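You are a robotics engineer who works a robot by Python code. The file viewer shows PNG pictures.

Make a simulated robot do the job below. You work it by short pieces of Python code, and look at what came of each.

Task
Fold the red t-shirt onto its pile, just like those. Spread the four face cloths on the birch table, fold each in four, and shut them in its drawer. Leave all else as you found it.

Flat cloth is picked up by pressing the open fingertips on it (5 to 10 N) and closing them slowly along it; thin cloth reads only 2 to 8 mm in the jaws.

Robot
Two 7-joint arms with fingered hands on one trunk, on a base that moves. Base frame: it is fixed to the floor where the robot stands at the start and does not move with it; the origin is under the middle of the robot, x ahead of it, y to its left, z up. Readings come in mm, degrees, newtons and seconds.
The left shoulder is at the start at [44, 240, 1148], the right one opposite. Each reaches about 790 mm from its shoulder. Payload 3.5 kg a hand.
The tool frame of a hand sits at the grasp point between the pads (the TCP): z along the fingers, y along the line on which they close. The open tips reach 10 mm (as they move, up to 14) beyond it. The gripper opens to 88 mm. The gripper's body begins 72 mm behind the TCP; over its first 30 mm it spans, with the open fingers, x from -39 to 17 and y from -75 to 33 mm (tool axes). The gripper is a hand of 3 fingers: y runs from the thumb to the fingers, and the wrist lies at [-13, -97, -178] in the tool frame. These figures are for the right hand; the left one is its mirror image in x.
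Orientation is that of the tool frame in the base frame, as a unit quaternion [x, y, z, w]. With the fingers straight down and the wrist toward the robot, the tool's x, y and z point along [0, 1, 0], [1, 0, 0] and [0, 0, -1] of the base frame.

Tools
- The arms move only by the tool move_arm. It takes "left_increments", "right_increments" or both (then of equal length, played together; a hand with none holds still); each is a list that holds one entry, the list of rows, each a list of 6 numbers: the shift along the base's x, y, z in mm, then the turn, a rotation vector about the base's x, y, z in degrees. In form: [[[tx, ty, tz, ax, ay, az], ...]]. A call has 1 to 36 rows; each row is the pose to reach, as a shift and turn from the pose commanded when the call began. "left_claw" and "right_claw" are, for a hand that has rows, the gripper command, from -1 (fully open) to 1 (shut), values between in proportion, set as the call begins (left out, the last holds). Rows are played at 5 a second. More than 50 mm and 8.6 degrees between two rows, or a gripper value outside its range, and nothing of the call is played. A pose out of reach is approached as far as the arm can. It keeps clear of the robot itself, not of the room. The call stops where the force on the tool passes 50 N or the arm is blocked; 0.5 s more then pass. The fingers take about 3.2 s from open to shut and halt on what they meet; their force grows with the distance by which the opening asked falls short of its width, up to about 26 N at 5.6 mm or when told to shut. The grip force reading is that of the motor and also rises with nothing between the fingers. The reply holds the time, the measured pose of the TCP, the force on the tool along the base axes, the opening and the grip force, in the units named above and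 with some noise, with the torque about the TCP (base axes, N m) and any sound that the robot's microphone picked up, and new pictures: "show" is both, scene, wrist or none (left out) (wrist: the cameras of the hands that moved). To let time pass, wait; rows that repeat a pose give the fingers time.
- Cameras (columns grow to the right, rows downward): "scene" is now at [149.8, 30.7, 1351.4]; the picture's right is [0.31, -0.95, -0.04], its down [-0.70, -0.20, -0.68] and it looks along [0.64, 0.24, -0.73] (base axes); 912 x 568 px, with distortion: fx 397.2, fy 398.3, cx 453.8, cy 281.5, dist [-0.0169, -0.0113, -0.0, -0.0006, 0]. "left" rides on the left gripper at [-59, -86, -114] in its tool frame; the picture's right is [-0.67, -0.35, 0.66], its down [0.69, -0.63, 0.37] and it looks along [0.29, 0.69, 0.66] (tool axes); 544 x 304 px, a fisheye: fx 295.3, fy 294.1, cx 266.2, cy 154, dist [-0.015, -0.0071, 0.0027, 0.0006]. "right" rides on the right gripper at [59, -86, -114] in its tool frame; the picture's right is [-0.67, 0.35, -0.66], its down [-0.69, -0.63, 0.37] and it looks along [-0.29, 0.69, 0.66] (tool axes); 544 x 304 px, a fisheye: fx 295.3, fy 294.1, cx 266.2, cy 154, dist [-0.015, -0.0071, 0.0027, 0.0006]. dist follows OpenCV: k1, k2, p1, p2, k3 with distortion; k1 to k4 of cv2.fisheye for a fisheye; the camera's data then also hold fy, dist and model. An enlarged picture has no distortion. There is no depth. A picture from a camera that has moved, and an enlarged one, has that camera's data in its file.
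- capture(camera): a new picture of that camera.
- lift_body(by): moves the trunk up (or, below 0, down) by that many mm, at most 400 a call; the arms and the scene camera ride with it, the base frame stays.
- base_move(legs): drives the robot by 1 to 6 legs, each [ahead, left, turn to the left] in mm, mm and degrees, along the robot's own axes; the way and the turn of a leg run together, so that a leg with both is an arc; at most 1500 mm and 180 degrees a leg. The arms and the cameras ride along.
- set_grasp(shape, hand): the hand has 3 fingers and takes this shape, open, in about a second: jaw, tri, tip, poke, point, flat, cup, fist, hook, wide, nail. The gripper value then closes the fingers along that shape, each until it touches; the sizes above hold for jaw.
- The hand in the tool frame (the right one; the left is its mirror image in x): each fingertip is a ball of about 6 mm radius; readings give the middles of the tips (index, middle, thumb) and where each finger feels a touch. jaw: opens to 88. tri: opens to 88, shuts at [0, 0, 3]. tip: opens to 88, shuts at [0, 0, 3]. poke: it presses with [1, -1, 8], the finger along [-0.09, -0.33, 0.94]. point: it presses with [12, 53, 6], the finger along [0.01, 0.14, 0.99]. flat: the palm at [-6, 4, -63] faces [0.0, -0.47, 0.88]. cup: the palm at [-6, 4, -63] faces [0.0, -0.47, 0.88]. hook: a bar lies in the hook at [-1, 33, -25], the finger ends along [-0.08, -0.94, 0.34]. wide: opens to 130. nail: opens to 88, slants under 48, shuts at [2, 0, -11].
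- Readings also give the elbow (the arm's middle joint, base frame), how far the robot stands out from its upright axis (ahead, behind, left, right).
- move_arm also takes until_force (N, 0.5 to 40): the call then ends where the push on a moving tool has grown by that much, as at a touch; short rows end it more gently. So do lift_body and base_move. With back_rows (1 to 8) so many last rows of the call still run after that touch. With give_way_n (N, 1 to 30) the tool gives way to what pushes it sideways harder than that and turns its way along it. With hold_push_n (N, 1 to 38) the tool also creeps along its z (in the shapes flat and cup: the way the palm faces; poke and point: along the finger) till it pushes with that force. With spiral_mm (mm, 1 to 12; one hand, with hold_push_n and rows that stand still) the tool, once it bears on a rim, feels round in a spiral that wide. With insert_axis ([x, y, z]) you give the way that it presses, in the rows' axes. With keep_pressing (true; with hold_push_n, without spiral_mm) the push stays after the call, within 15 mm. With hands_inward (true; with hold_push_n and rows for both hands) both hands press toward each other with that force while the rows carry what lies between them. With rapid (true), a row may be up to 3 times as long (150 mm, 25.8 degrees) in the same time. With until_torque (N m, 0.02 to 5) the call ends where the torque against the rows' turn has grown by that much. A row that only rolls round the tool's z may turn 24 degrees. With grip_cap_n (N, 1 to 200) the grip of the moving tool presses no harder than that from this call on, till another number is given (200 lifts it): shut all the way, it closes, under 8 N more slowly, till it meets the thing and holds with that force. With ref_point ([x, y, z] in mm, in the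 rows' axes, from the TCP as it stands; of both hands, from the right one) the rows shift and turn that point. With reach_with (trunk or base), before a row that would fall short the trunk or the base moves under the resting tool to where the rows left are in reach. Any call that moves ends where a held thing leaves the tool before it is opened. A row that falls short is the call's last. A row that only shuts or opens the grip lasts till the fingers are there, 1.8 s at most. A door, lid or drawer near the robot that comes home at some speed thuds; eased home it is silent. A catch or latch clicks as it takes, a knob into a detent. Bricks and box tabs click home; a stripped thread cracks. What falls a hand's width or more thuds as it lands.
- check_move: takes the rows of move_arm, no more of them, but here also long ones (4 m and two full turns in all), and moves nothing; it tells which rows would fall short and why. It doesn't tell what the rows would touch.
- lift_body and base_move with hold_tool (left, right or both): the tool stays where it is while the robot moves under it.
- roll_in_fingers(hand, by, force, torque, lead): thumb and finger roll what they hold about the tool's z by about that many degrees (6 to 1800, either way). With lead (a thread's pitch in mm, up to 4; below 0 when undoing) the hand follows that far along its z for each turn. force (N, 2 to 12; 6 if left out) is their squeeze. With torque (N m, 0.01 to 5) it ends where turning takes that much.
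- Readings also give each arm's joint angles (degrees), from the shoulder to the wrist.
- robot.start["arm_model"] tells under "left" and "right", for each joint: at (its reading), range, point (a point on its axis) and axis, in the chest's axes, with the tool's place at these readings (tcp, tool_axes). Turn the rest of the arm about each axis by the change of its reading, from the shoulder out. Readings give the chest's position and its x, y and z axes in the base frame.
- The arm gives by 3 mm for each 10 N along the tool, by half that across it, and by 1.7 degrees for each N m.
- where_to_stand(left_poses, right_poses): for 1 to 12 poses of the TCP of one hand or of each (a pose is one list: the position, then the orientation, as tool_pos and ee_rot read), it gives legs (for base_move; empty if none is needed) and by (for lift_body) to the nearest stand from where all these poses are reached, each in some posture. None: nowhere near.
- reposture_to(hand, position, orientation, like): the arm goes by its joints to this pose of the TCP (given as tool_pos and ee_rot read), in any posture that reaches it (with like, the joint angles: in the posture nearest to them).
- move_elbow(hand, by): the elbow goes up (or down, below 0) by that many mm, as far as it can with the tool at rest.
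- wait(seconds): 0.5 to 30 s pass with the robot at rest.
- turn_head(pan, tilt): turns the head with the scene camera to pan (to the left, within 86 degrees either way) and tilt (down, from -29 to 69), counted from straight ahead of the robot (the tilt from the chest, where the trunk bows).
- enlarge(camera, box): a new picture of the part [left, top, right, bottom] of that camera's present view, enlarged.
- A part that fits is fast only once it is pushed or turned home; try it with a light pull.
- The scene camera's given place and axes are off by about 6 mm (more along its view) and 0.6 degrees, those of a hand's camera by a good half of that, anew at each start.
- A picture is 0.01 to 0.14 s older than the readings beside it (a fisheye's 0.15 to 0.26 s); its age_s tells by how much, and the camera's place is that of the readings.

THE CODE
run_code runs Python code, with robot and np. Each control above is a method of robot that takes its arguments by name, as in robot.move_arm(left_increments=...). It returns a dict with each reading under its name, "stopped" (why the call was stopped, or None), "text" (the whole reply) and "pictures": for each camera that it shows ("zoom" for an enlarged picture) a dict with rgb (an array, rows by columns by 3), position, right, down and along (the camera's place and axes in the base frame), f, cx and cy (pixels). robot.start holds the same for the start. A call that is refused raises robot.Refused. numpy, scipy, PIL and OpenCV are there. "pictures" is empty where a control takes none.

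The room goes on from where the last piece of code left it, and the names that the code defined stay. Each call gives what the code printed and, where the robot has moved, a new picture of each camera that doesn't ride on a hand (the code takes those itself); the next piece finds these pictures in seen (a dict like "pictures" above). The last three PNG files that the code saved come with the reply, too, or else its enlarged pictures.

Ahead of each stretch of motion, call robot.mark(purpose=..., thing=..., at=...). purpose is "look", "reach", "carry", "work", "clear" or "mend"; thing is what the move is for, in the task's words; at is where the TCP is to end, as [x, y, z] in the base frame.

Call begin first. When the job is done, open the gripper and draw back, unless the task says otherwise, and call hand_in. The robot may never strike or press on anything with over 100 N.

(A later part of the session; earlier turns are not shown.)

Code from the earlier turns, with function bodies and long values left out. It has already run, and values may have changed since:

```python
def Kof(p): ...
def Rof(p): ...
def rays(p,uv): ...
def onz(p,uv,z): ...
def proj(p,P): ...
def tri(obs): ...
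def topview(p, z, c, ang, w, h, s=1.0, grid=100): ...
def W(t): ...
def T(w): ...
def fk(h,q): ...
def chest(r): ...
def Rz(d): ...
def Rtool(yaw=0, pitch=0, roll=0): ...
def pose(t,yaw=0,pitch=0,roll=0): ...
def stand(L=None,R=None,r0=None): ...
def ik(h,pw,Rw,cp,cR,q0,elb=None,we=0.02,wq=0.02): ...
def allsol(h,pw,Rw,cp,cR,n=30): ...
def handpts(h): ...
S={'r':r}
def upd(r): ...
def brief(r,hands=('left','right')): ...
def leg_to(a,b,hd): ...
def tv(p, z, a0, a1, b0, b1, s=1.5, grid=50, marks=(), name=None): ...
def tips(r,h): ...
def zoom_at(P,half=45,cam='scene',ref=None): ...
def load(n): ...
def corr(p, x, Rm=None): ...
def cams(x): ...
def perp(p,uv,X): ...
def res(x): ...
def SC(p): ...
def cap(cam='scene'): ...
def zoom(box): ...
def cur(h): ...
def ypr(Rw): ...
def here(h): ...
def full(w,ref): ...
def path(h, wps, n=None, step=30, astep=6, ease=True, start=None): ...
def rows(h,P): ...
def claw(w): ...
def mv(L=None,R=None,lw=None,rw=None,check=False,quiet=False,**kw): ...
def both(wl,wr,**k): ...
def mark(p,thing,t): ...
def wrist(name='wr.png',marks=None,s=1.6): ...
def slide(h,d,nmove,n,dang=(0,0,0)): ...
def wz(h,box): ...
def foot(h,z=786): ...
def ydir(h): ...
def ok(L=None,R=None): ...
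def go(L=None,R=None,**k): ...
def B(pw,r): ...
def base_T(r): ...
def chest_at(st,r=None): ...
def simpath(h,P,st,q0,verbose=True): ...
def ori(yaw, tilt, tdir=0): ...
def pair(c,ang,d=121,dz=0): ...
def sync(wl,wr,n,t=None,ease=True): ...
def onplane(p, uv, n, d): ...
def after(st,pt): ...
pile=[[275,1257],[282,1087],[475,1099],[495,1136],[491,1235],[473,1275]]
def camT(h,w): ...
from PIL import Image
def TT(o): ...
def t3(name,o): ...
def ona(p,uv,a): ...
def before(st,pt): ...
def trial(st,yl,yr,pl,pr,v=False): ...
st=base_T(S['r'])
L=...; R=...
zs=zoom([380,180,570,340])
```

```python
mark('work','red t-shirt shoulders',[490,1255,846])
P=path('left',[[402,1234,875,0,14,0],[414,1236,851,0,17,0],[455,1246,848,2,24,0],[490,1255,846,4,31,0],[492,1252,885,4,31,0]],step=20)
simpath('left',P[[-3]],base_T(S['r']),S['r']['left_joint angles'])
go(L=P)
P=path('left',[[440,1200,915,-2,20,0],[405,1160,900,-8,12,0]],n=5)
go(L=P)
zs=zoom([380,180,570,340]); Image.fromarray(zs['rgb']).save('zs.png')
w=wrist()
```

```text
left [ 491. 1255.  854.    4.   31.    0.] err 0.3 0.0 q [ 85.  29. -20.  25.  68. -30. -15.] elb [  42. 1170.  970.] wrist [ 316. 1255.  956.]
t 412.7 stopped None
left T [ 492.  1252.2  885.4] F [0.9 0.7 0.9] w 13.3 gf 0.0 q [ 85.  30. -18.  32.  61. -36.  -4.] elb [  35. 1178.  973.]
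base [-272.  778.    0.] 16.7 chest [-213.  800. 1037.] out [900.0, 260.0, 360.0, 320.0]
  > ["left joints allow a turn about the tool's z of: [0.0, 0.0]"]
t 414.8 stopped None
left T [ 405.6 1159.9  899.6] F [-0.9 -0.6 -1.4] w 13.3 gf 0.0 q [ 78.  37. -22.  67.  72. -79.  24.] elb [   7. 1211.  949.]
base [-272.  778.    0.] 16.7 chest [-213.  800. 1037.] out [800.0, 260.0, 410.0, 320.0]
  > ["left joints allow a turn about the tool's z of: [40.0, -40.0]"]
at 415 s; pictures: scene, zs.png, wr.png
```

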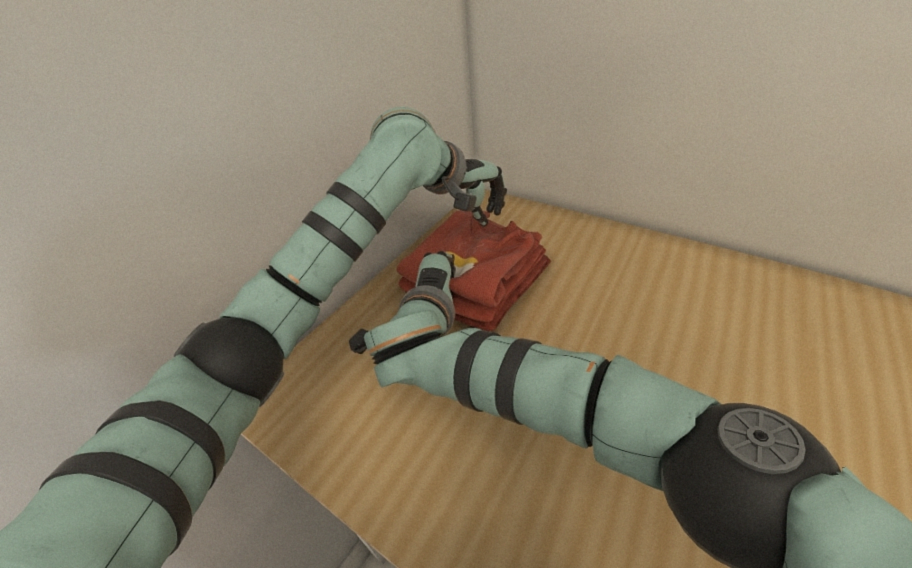

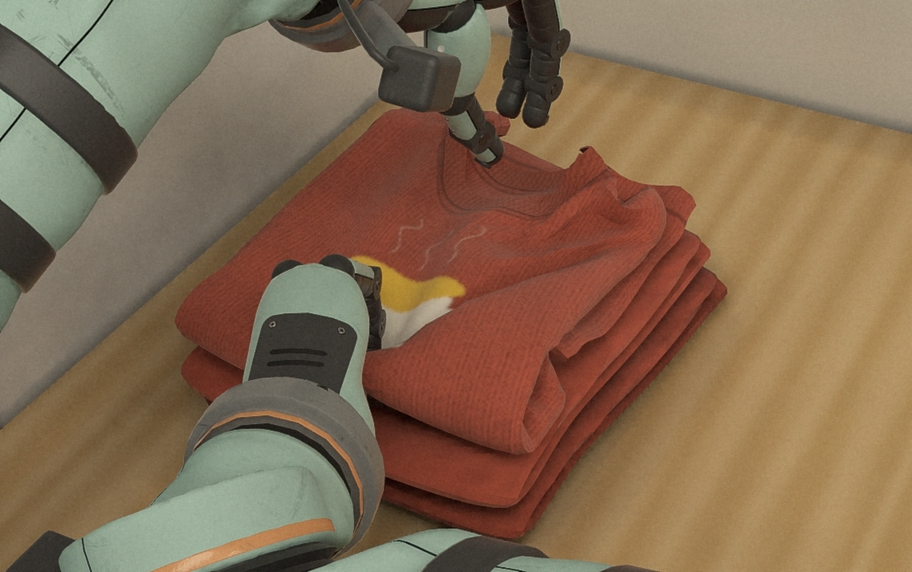

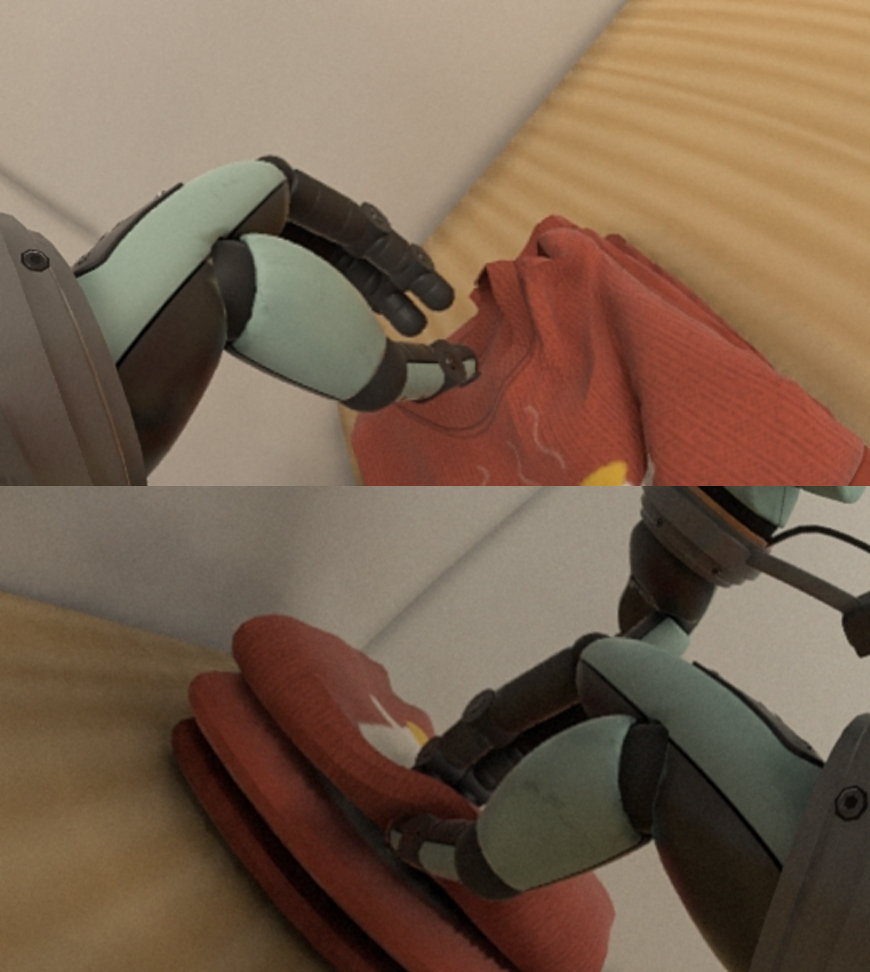

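```python
P=path('left',[[420,1160,870,-12,12,0],[428,1156,850,-15,14,0],[455,1137,847,-18,18,0],[482,1116,845,-20,23,0],[486,1114,885,-18,24,0]],step=20)
go(L=P)
mark('clear','red t-shirt',[200,1080,930])
go(R=slide('right',[-3,-1,5],4,5),rw=36,grip_cap_n=200)
L,R=both([[460,1170,925,-8,20,0],[400,1215,950,0,12,0]],[[262,1163,852,22,38,0],[250,1100,900,30,32,0],[300,980,930,45,22,0]],n=10)
go(L,R,lw=30)
zs=zoom([385,185,565,335]); Image.fromarray(zs['rgb']).save('zs.png')
zr=wz('right',[0,0,260,240]); Image.fromarray(zr['rgb']).save('zr.png')
zl=wz('left',[260,80,544,304]); Image.fromarray(zl['rgb']).save('zl.png')
```

```text
t 417.9 stopped None
left T [ 486.8 1114.4  884.1] F [ 0.9  0.7 -0.7] w 13.7 gf 0.0 q [ 91.  30. -42.  37.  94. -45. -13.] elb [  47. 1163.  995.]
base [-272.  778.    0.] 16.7 chest [-213.  800. 1038.] out [860.0, 260.0, 350.0, 320.0]
  > ["left joints allow a turn about the tool's z of: [0.0, 0.0]"]
t 419.9 stopped None
right T [ 291.  1176.3  842.6] F [-1.3  0.5 -1. ] w 35.8 gf 0.1 q [104.  -5. -85.  51.  33. -82. 122.] elb [111. 812. 991.]
base [-272.  778.    0.] 16.7 chest [-213.  800. 1037.] out [860.0, 260.0, 350.0, 320.0]
  > ["right joints allow a turn about the tool's z of: [0.0, -70.0]"]
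t 423.0 stopped None
left T [ 398.8 1214.1  950.9] F [ 0.4  0.1 -0.1] w 28.4 gf 0.1 q [ 92.  55. -52.  66.  88. -65.  33.] elb [ -17. 1260. 1042.]
right T [299.7 980.3 929.4] F [-0.2 -0.7  0.3] w 36.2 gf 0.0 q [103.  48. -74. 109.  58. -70.  91.] elb [ 210.  572. 1068.]
base [-272.  778.    0.] 16.7 chest [-213.  799. 1037.] out [810.0, 260.0, 460.0, 390.0]
  > ["left joints allow a turn about the tool's z of: [40.0, -90.0]", "right joints allow a turn about the tool's z of: [60.0, -30.0]"]
at 423 s; pictures: scene, zs.png, zr.png, zl.png
```

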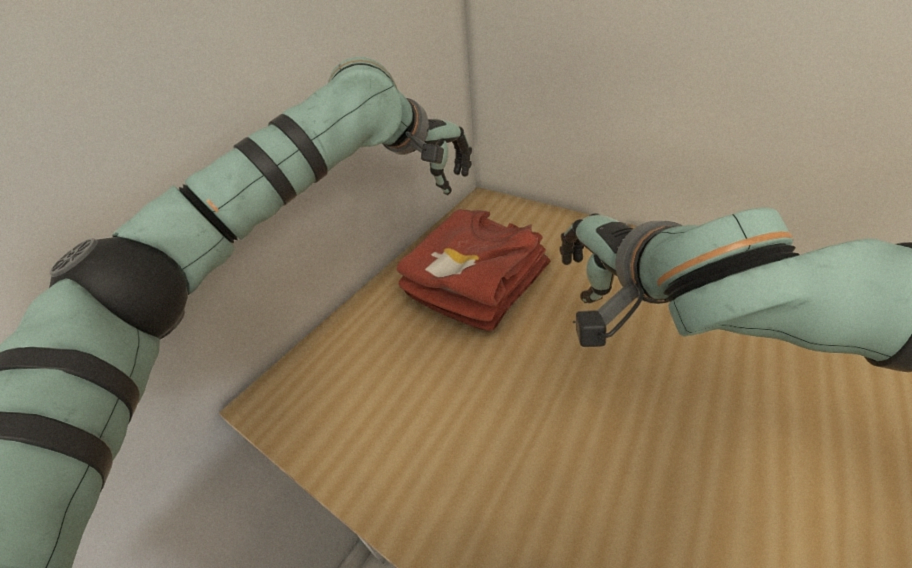

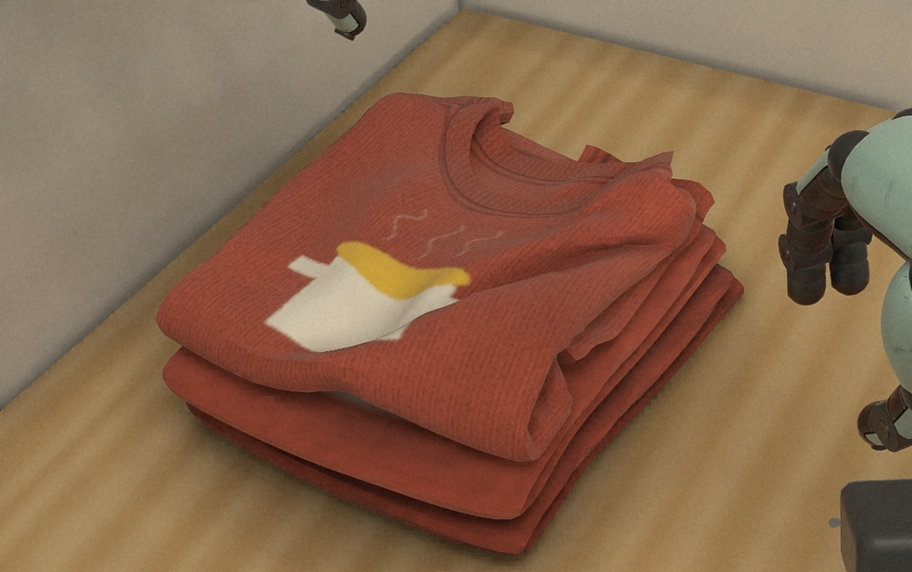

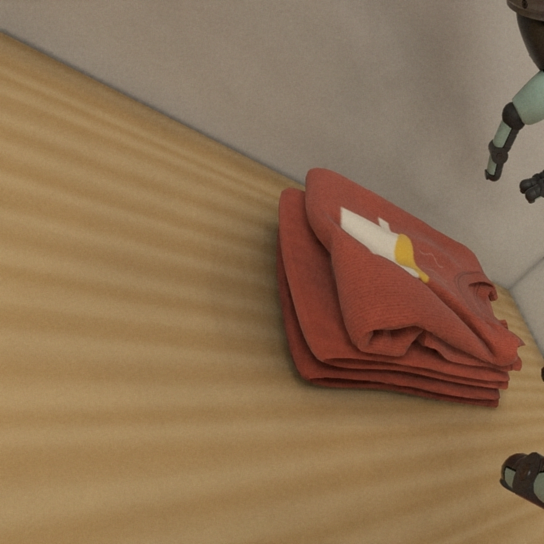

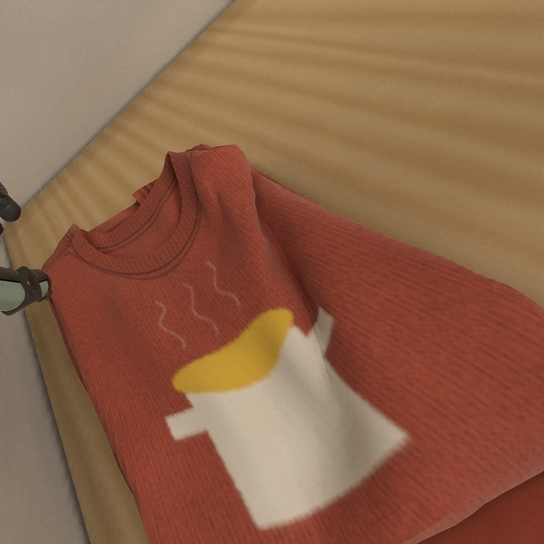

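```python
t3('pot BR',[(zs,(401,337)),(zl,(411,438)),(zr,(374,252))])
t3('pot BL',[(zs,(265,323)),(zl,(259,528)),(zr,(340,226))])
t3('lid L',[(zs,(337,247)),(zl,(174,383))])
t3('L tip',[(zs,(497,100)),(zl,(74,226))])
t3('R tip',[(zs,(672,152)),(zl,(168,152))])
t3('R hem corner',[(zs,(712,200)),(zr,(520,368))])
t3('fold R bottom',[(zs,(535,459)),(zr,(362,351))])
t3('fold L',[(zs,(160,318)),(zr,(311,172))])
t3('steam R',[(zs,(500,233)),(zl,(208,263))])
tv(zs,840,220,560,1020,1345,s=2.3,name='tv.png',marks=pile);
tv(zl,840,220,560,1020,1345,s=2.3,name='tv2.png',marks=pile);
```

```text
pot BR [ 304. 1151.  862.] [0.7 0.6 0.9]
pot BL [ 305. 1218.  835.] [5.2 3.2 5.1]
lid L [ 353. 1214.  849.] [1.7 1.7]
L tip [ 493. 1219.  842.] [1.5 1.5]
R tip [ 479. 1121.  849.] [0.4 0.4]
R hem corner [ 466. 1096.  839.] [0.8 0.8]
fold R bottom [ 306. 1095.  822.] [0.4 0.4]
fold L [ 288. 1264.  838.] [0.6 0.6]
steam R [ 392. 1159.  850.] [0.9 0.9]
at 423 s; pictures: tv.png, tv2.png
```

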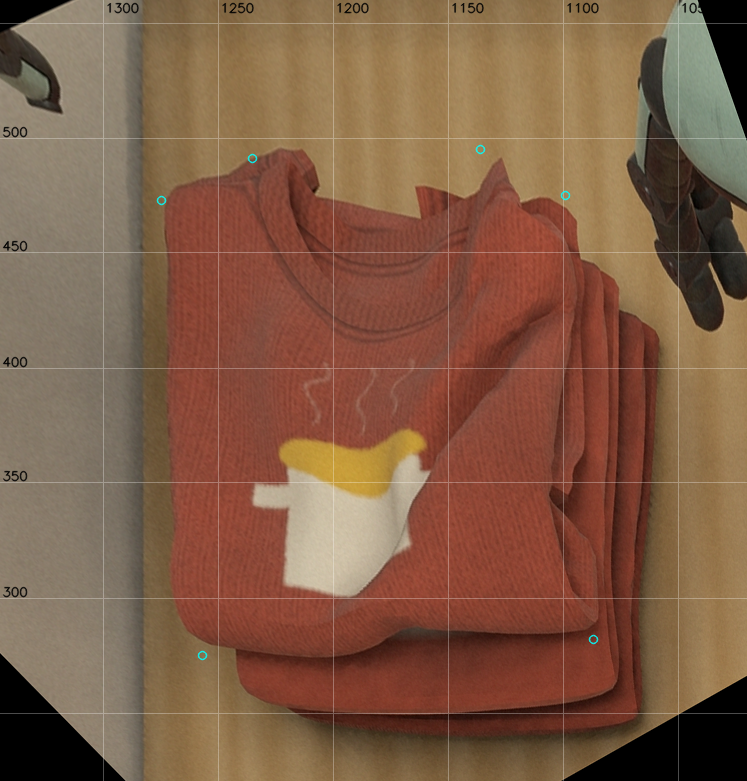

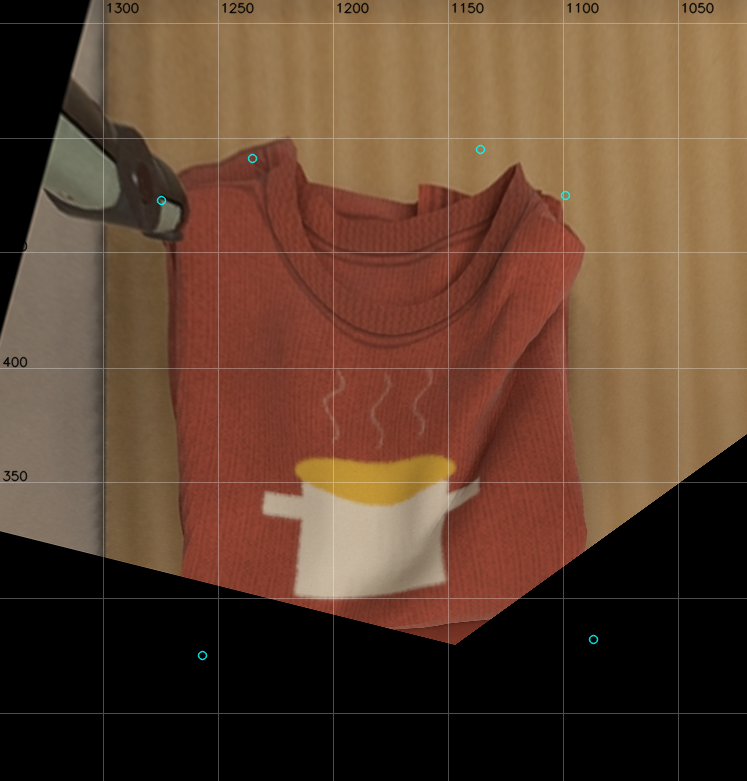

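```python
mark('work','red t-shirt',[320,1122,840])
P=path('right',[[325,1080,905,40,8,0],[330,1122,878,35,0,0],[326,1122,852,35,0,0],[320,1120,839,35,0,0]],step=26)
simpath('right',P[[-1]],base_T(S['r']),S['r']['right_joint angles'])
go(R=P)
mark('clear','red t-shirt',[300,900,930])
go(R=path('right',[[320,1118,880,35,2,0],[300,980,925,45,18,0]],n=7))
zs=zoom([385,185,565,335]); Image.fromarray(zs['rgb']).save('zs.png')
zr=wz('right',[100,50,290,220]); Image.fromarray(zr['rgb']).save('zr.png')
zl=wz('left',[260,80,544,304]); Image.fromarray(zl['rgb']).save('zl.png')
```

```text
right [ 320. 1120.  839.   35.    0.    0.] err 0.2 0.0 q [106.   3. -69.  40.  77. -73.  66.] elb [ 144.  786. 1021.] wrist [ 248. 1054. 1017.]
t 425.3 stopped None
right T [ 320.8 1120.7  840.7] F [3.8 3.8 4.2] w 37.1 gf 0.2 q [109.   6. -76.  42.  84. -70.  68.] elb [ 144.  783. 1037.]
base [-272.  778.    0.] 16.7 chest [-214.  800. 1038.] out [810.0, 260.0, 460.0, 310.0]
  > ["right joints allow a turn about the tool's z of: [10.0, -40.0]"]
t 427.2 stopped None
right T [299.2 979.  923.4] F [ 1.8 -0.1 -1.7] w 35.6 gf 0.0 q [106.  48. -77. 107.  64. -68.  89.] elb [ 210.  577. 1082.]
base [-272.  778.    0.] 16.7 chest [-213.  799. 1037.] out [810.0, 260.0, 460.0, 390.0]
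  > ["right joints allow a turn about the tool's z of: [70.0, -280.0]"]
at 427 s; pictures: scene, zs.png, zr.png, zl.png
```

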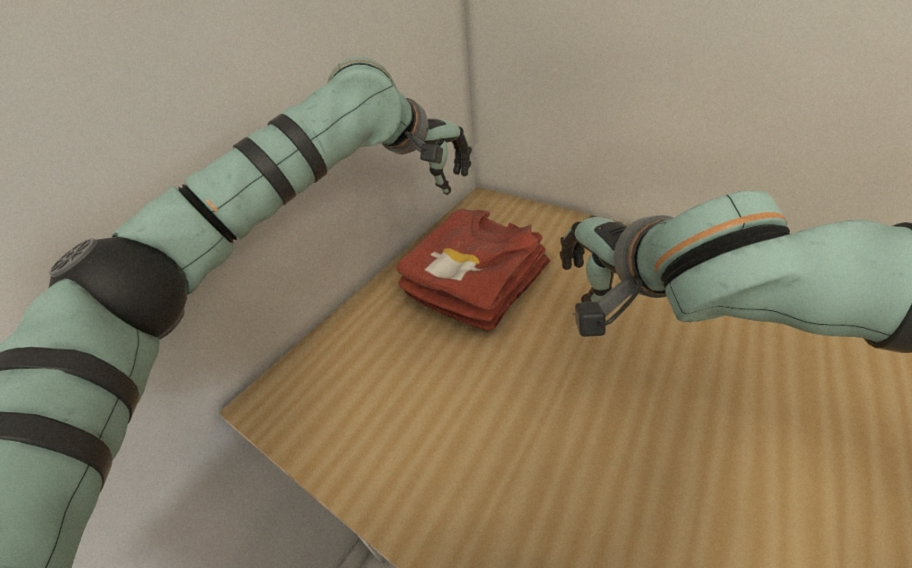

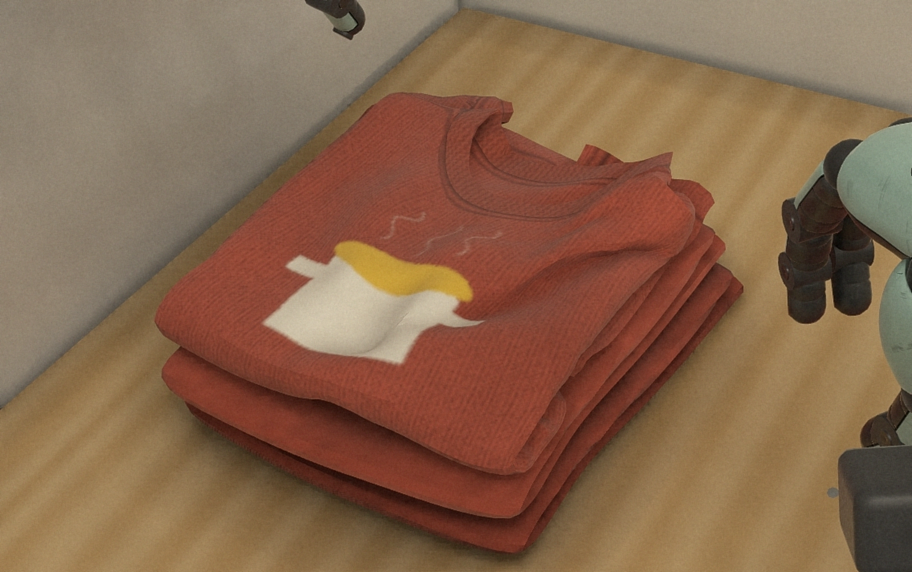

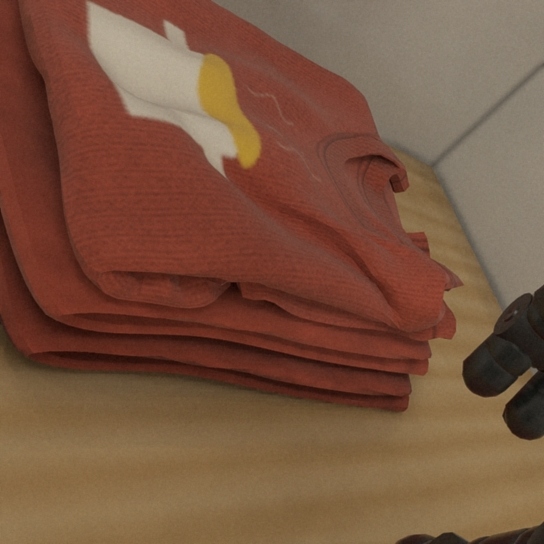

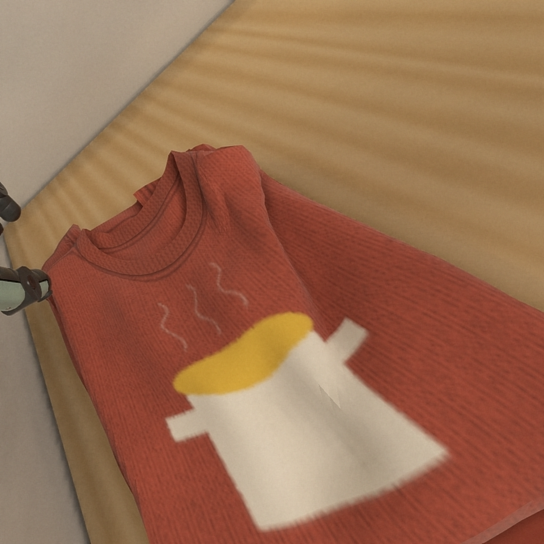

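```python
st=(-275,400,0)
print(before(st,[360,610,950]),before(st,[330,230,950]))
mark('reach','orange face cloth',[360,610,950])
Lt=list(before(st,[370,620,950]))+[0,10,0]; Rt=list(before(st,[330,210,955]))+[35,10,0]
L,R=both([Lt],[Rt],step=40)
simpath('left',L[-1:],base_T(S['r']),S['r']['left_joint angles']); simpath('right',R[-1:],base_T(S['r']),S['r']['right_joint angles'])
mv(L,R,check=True)
```

```text
[ 276. 1161.  950.] [357. 789. 950.]
left [ 283. 1174.  950.    0.   10.    0.] err 0.0 0.0 q [ 86.  74. -52. 102.  88. -72.  57.] elb [ -96. 1313. 1056.] wrist [ 157. 1187. 1108.]
right [362. 770. 955.  35.  10.   0.] err 0.0 0.0 q [103.  80. -75. 113.  87. -63.  67.] elb [ 155.  422. 1112.] wrist [ 266.  687. 1113.]
every row is in reach
at 427 s; pictures: scene
```

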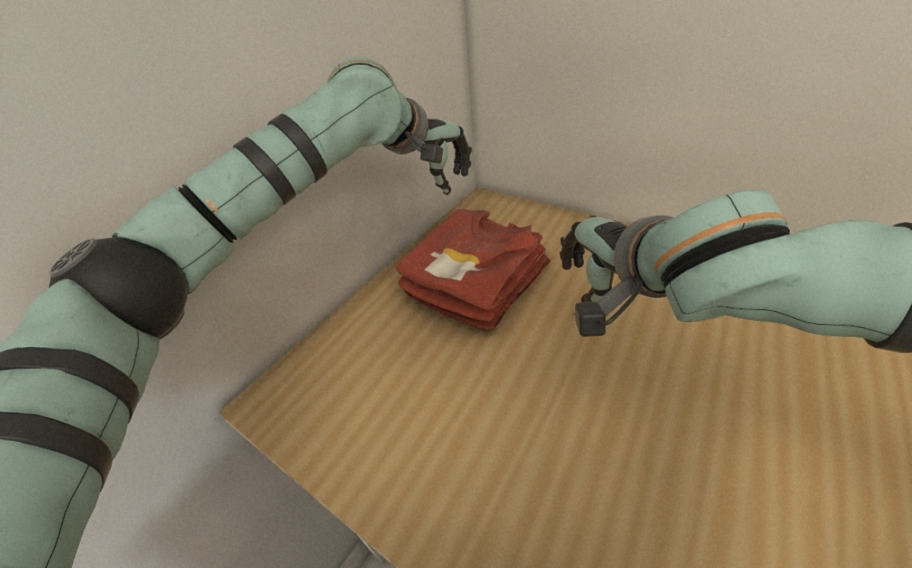

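```python
r=upd(robot.base_move(legs=[leg_to(-282,430,0)])); brief(r)
r=upd(robot.turn_head(pan=-5,tilt=34))
zr0=wz('right',[0,100,330,304]); Image.fromarray(zr0['rgb']).save('zr0.png')
w=wrist()
```

```text
t 429.9 stopped None
left T [485.9 648.4 951.2] F [ 0.5  1.3 -0.9] w 28.4 gf 0.0 q [ 92.  55. -52.  66.  88. -66.  33.] elb [ 101.  812. 1042.]
right T [322.6 452.  923.7] F [ 0.   0.3 -2.7] w 35.6 gf 0.1 q [106.  48. -77. 107.  64. -68.  89.] elb [ 121.   94. 1082.]
base [-280.  430.    0.] -0.1 chest [-220.  427. 1037.] out [810.0, 250.0, 460.0, 390.0]
at 431 s; pictures: scene, zr0.png, wr.png
```

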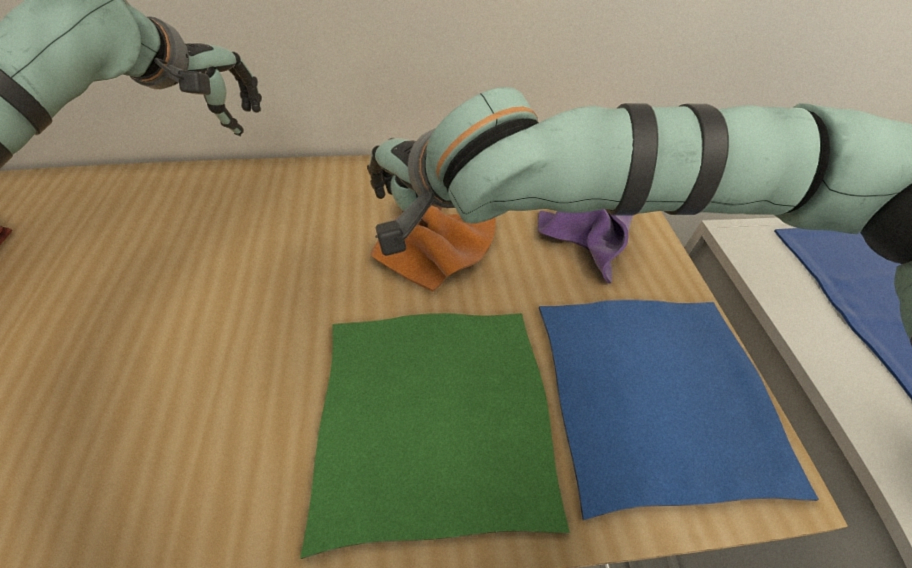

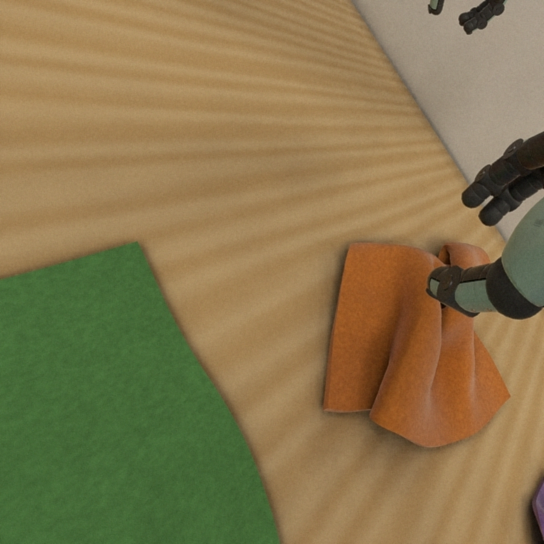

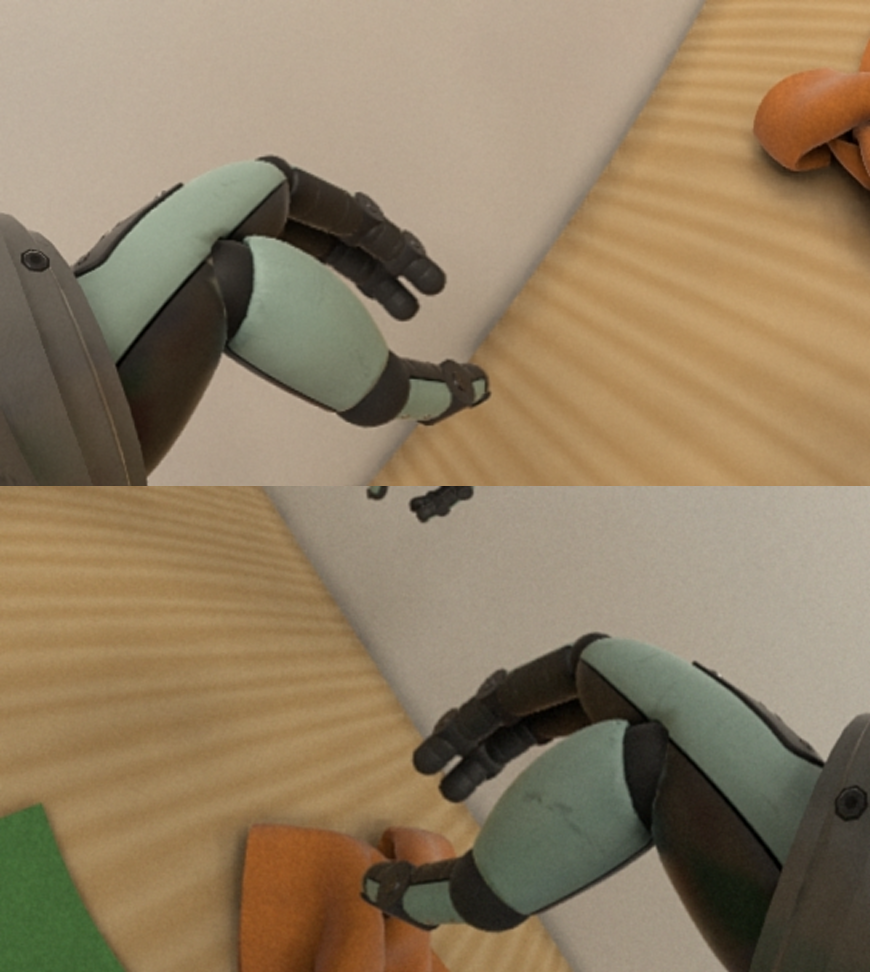

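```python
mark('reach','orange face cloth',[390,530,890])
L,R=both([[395,545,905,-25,8,0]],[[370,270,910,28,8,0]],step=36)
simpath('left',L[-1:],base_T(S['r']),S['r']['left_joint angles']); simpath('right',R[-1:],base_T(S['r']),S['r']['right_joint angles'])
go(L,R,lw=34,rw=34)
zs=zoom([355,165,515,300]); Image.fromarray(zs['rgb']).save('zs.png')
zr=wz('right',[40,20,290,250]); Image.fromarray(zr['rgb']).save('zr.png')
zl=wz('left',[250,20,510,260]); Image.fromarray(zl['rgb']).save('zl.png')
```

```text
left [395. 545. 905. -25.   8.   0.] err 0.0 0.0 q [ 88.  55. -56.  91.  83. -71.  52.] elb [ 100.  817. 1023.] wrist [ 291.  608. 1068.]
right [370. 270. 910.  28.   8.  -0.] err 0.0 0.0 q [ 97.  68. -72.  98.  89. -57.  47.] elb [  69.   -4. 1074.] wrist [ 269.  202. 1073.]
t 433.5 stopped None
left T [395.3 544.8 904.7] F [-0.8  0.2  1.1] w 32.2 gf 0.0 q [ 89.  55. -56.  91.  82. -71.  53.] elb [  96.  818. 1024.]
right T [370.  269.4 910.3] F [-0.5  1.1 -0.4] w 34.4 gf 0.2 q [101.  69. -78.  99.  90. -54.  47.] elb [  63.   -3. 1091.]
base [-280.  430.    0.] -0.1 chest [-219.  428. 1037.] out [730.0, 250.0, 460.0, 500.0]
  > ["left joints allow a turn about the tool's z of: [90.0, -120.0]", "right joints allow a turn about the tool's z of: [130.0, -110.0]"]
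at 434 s; pictures: scene, zs.png, zr.png, zl.png
```

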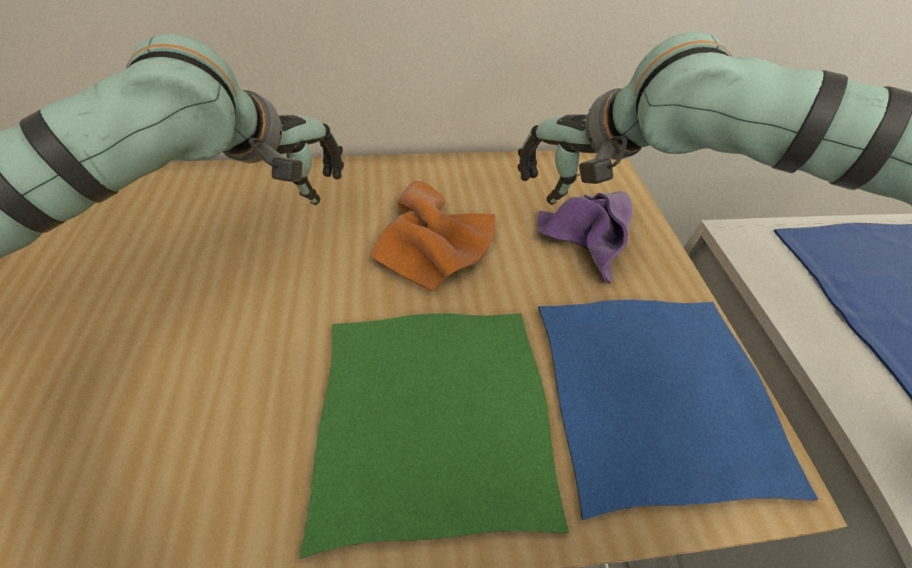

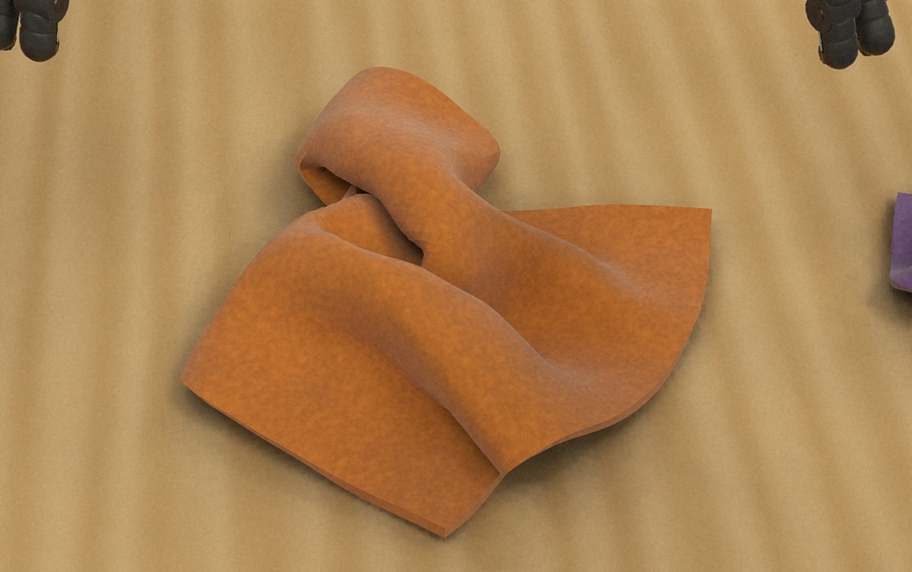

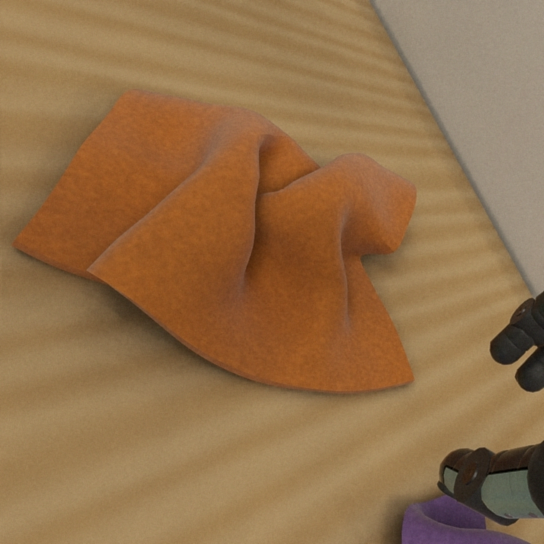

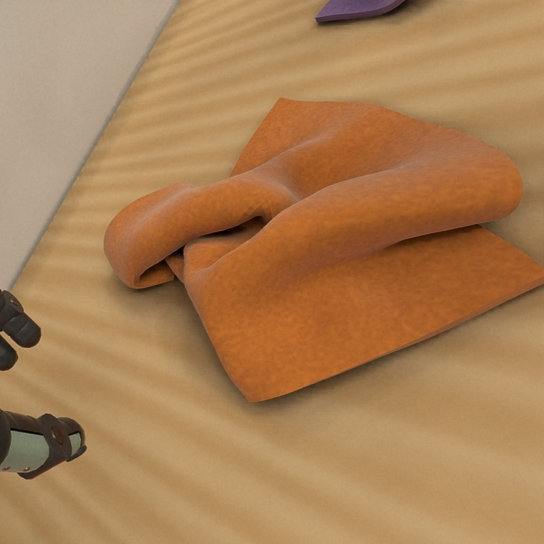

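```python
A=t3('A',[(zs,(182,381)),(zr,(127,92)),(zl,(252,401))])
B=t3('B',[(zs,(444,531)),(zr,(14,243))])
C=t3('C',[(zs,(712,209)),(zr,(413,378)),(zl,(280,98))])
t3('kink',[(zs,(503,472)),(zr,(88,269))])
t3('far',[(zs,(499,152)),(zr,(398,248))])
tv(zs,786,290,600,270,540,s=2.8,grid=20,name='tv.png');
zp=zoom([520,170,660,295]); Image.fromarray(zp['rgb']).save('zp.png')
```

```text
A [376. 502. 789.] [1.6 5.8 4.8]
B [307. 413. 787.] [0.6 0.6]
C [458. 302. 788.] [0.5 0.7 0.5]
kink [322. 393. 798.] [0.3 0.3]
far [477. 384. 809.] [2.7 2.7]
at 434 s; pictures: tv.png, zp.png
```

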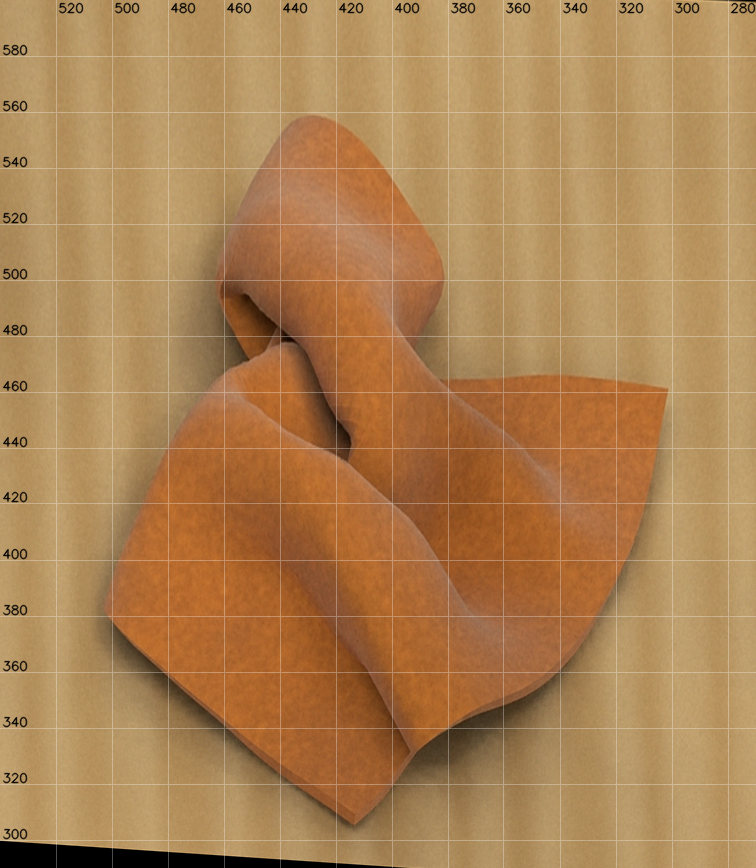

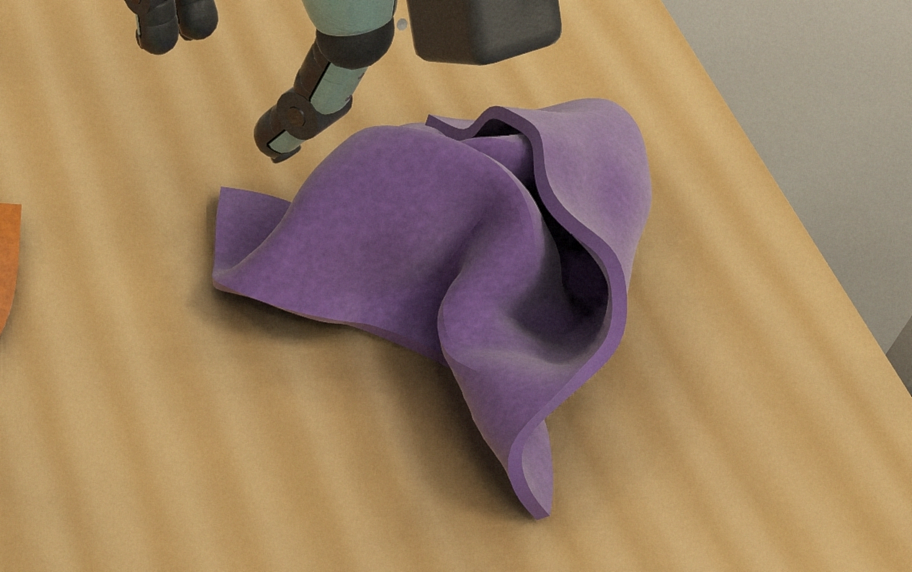

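```python
mark('reach','orange face cloth',[332,422,793])
L,R=both([[340,440,860,10,3,0],[332,422,820,20,0,0],[332,422,799,20,0,0]],[[435,315,870,65,3,0],[446,329,822,75,0,0],[446,329,799,75,0,0]],n=10)
simpath('left',L[-1:],base_T(S['r']),S['r']['left_joint angles']); simpath('right',R[-1:],base_T(S['r']),S['r']['right_joint angles'])
print(camT('left',L[-1]).round(),camT('right',R[-1]).round())
mv(L,R,check=True)
```

```text
left [332. 422. 799.  20.   0.   0.] err 0.1 0.0 q [  97.   27.  -76.   84.   82. -110.  133.] elb [ 142.  671. 1004.] wrist [237. 401. 977.]
right [446. 329. 799.  75.   0.   0.] err 5.0 0.6 q [ 97.  21. -49.  13. 125. -85. -47.] elb [ 141.  208. 1007.] wrist [426. 232. 977.]
[271. 337. 913.] [367. 261. 913.]
right hand would fall short: row 9, 10 (row 9: the arm is stretched; short by 19.0 mm and 1.0 degrees; the last pose is in reach with the trunk moved by -100.0 mm; with reach_with the robot looks for a place from which the rows are in reach)
at 434 s; pictures: scene
```

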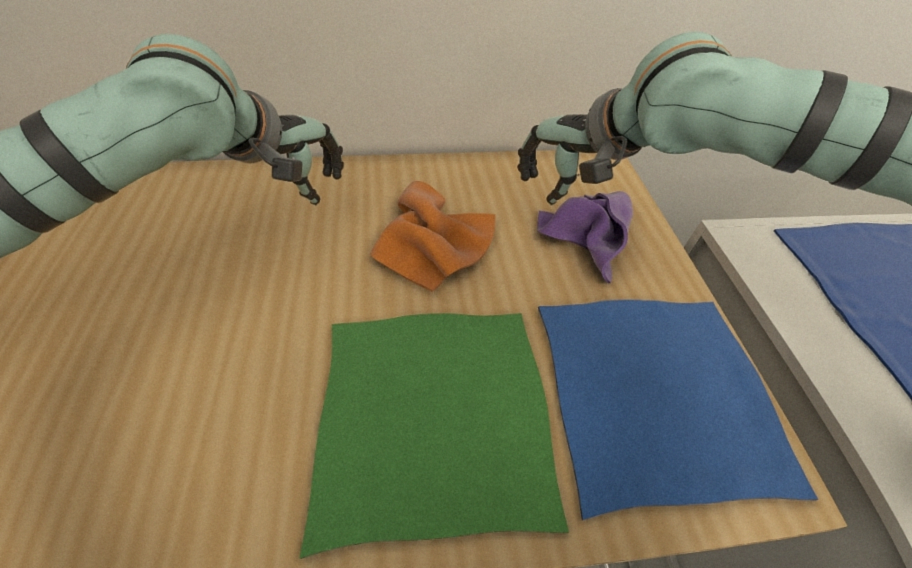

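```python
oR=ori(72,10,-18)
L,R=both([[340,440,860,10,3,0],[332,422,820,20,0,0],[332,422,799,20,0,0]],[[432,315,870]+ori(62,10,-10),[445,329,822]+oR,[445,329,799]+oR],n=10)
go(L,R,lw=36,rw=36)
mv(slide('left',[0,0,0],1,4),slide('right',[0,0,0],1,4),hold_push_n=6)
w=wrist('wr0.png')
mark('work','orange face cloth',[330,500,1060])
mv(slide('left',[0,0,0],1,8),slide('right',[0,0,0],1,8),lw=0,rw=0,hold_push_n=6)
L,R=both([[330,425,835,16,2,0]],[[440,325,835]+oR],n=4)
go(L,R)
w=wrist()
```

```text
t 436.3 stopped None
left T [331.7 422.6 799.3] F [-0.5 -0.5  0.4] w 34.4 gf 0.0 q [  96.   27.  -74.   84.   82. -112.  134.] elb [ 138.  674. 1000.]
right T [445.8 328.8 798.4] F [-0.6  1.4 -0.7] w 35.5 gf 0.1 q [ 92.  36. -64.  47. 120. -65. -36.] elb [130. 128. 997.]
base [-280.  430.    0.] -0.1 chest [-219.  427. 1037.] out [760.0, 250.0, 320.0, 370.0]
  > ["left joints allow a turn about the tool's z of: [140.0, -60.0]", "right joints allow a turn about the tool's z of: [30.0, -10.0]"]
t 437.6 stopped None
left T [331.3 422.1 793.7] F [0.8 0.  1.6] w 34.6 gf 0.1 q [  96.   27.  -74.   84.   81. -111.  133.] elb [137. 672. 997.]
right T [446.3 329.5 792.4] F [-0.5 -0.7  5.1] w 35.8 gf 0.0 q [ 91.  35. -64.  46. 120. -64. -38.] elb [130. 132. 993.]
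base [-280.  430.    0.] -0.1 chest [-220.  427. 1037.] out [760.0, 250.0, 320.0, 360.0]
  > ["left joints allow a turn about the tool's z of: [140.0, -40.0]", "right joints allow a turn about the tool's z of: [80.0, -10.0]"]
t 441.2 stopped None
left T [331.6 422.9 793.1] F [-0.2  2.5  6. ] w 0.0 gf 25.9 q [  95.   27.  -74.   84.   81. -111.  133.] elb [138. 673. 996.]
right T [446.5 330.2 793.1] F [0.7 0.9 6.4] w 0.0 gf 26.3 q [ 91.  35. -64.  46. 120. -64. -38.] elb [131. 134. 993.]
base [-280.  430.    0.] -0.1 chest [-221.  428. 1037.] out [750.0, 250.0, 320.0, 360.0]
  > ["left joints allow a turn about the tool's z of: [140.0, -40.0]", "right joints allow a turn about the tool's z of: [90.0, -10.0]"]
t 443.2 stopped None
left T [330.1 424.4 832.7] F [ 0.3  1.6 -1.4] w 0.0 gf 25.8 q [  98.   30.  -72.   89.   84. -113.  132.] elb [ 139.  684. 1017.]
right T [440.2 323.7 830.8] F [ 1.   0.3 -0.7] w 0.0 gf 25.6 q [ 93.  40. -64.  53. 120. -68. -31.] elb [ 129.  114. 1013.]
base [-280.  430.    0.] -0.1 chest [-219.  427. 1037.] out [740.0, 250.0, 320.0, 380.0]
  > ["left joints allow a turn about the tool's z of: [150.0, -60.0]", "right joints allow a turn about the tool's z of: [90.0, -20.0]"]
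at 443 s; pictures: scene, wr0.png, wr.png
```

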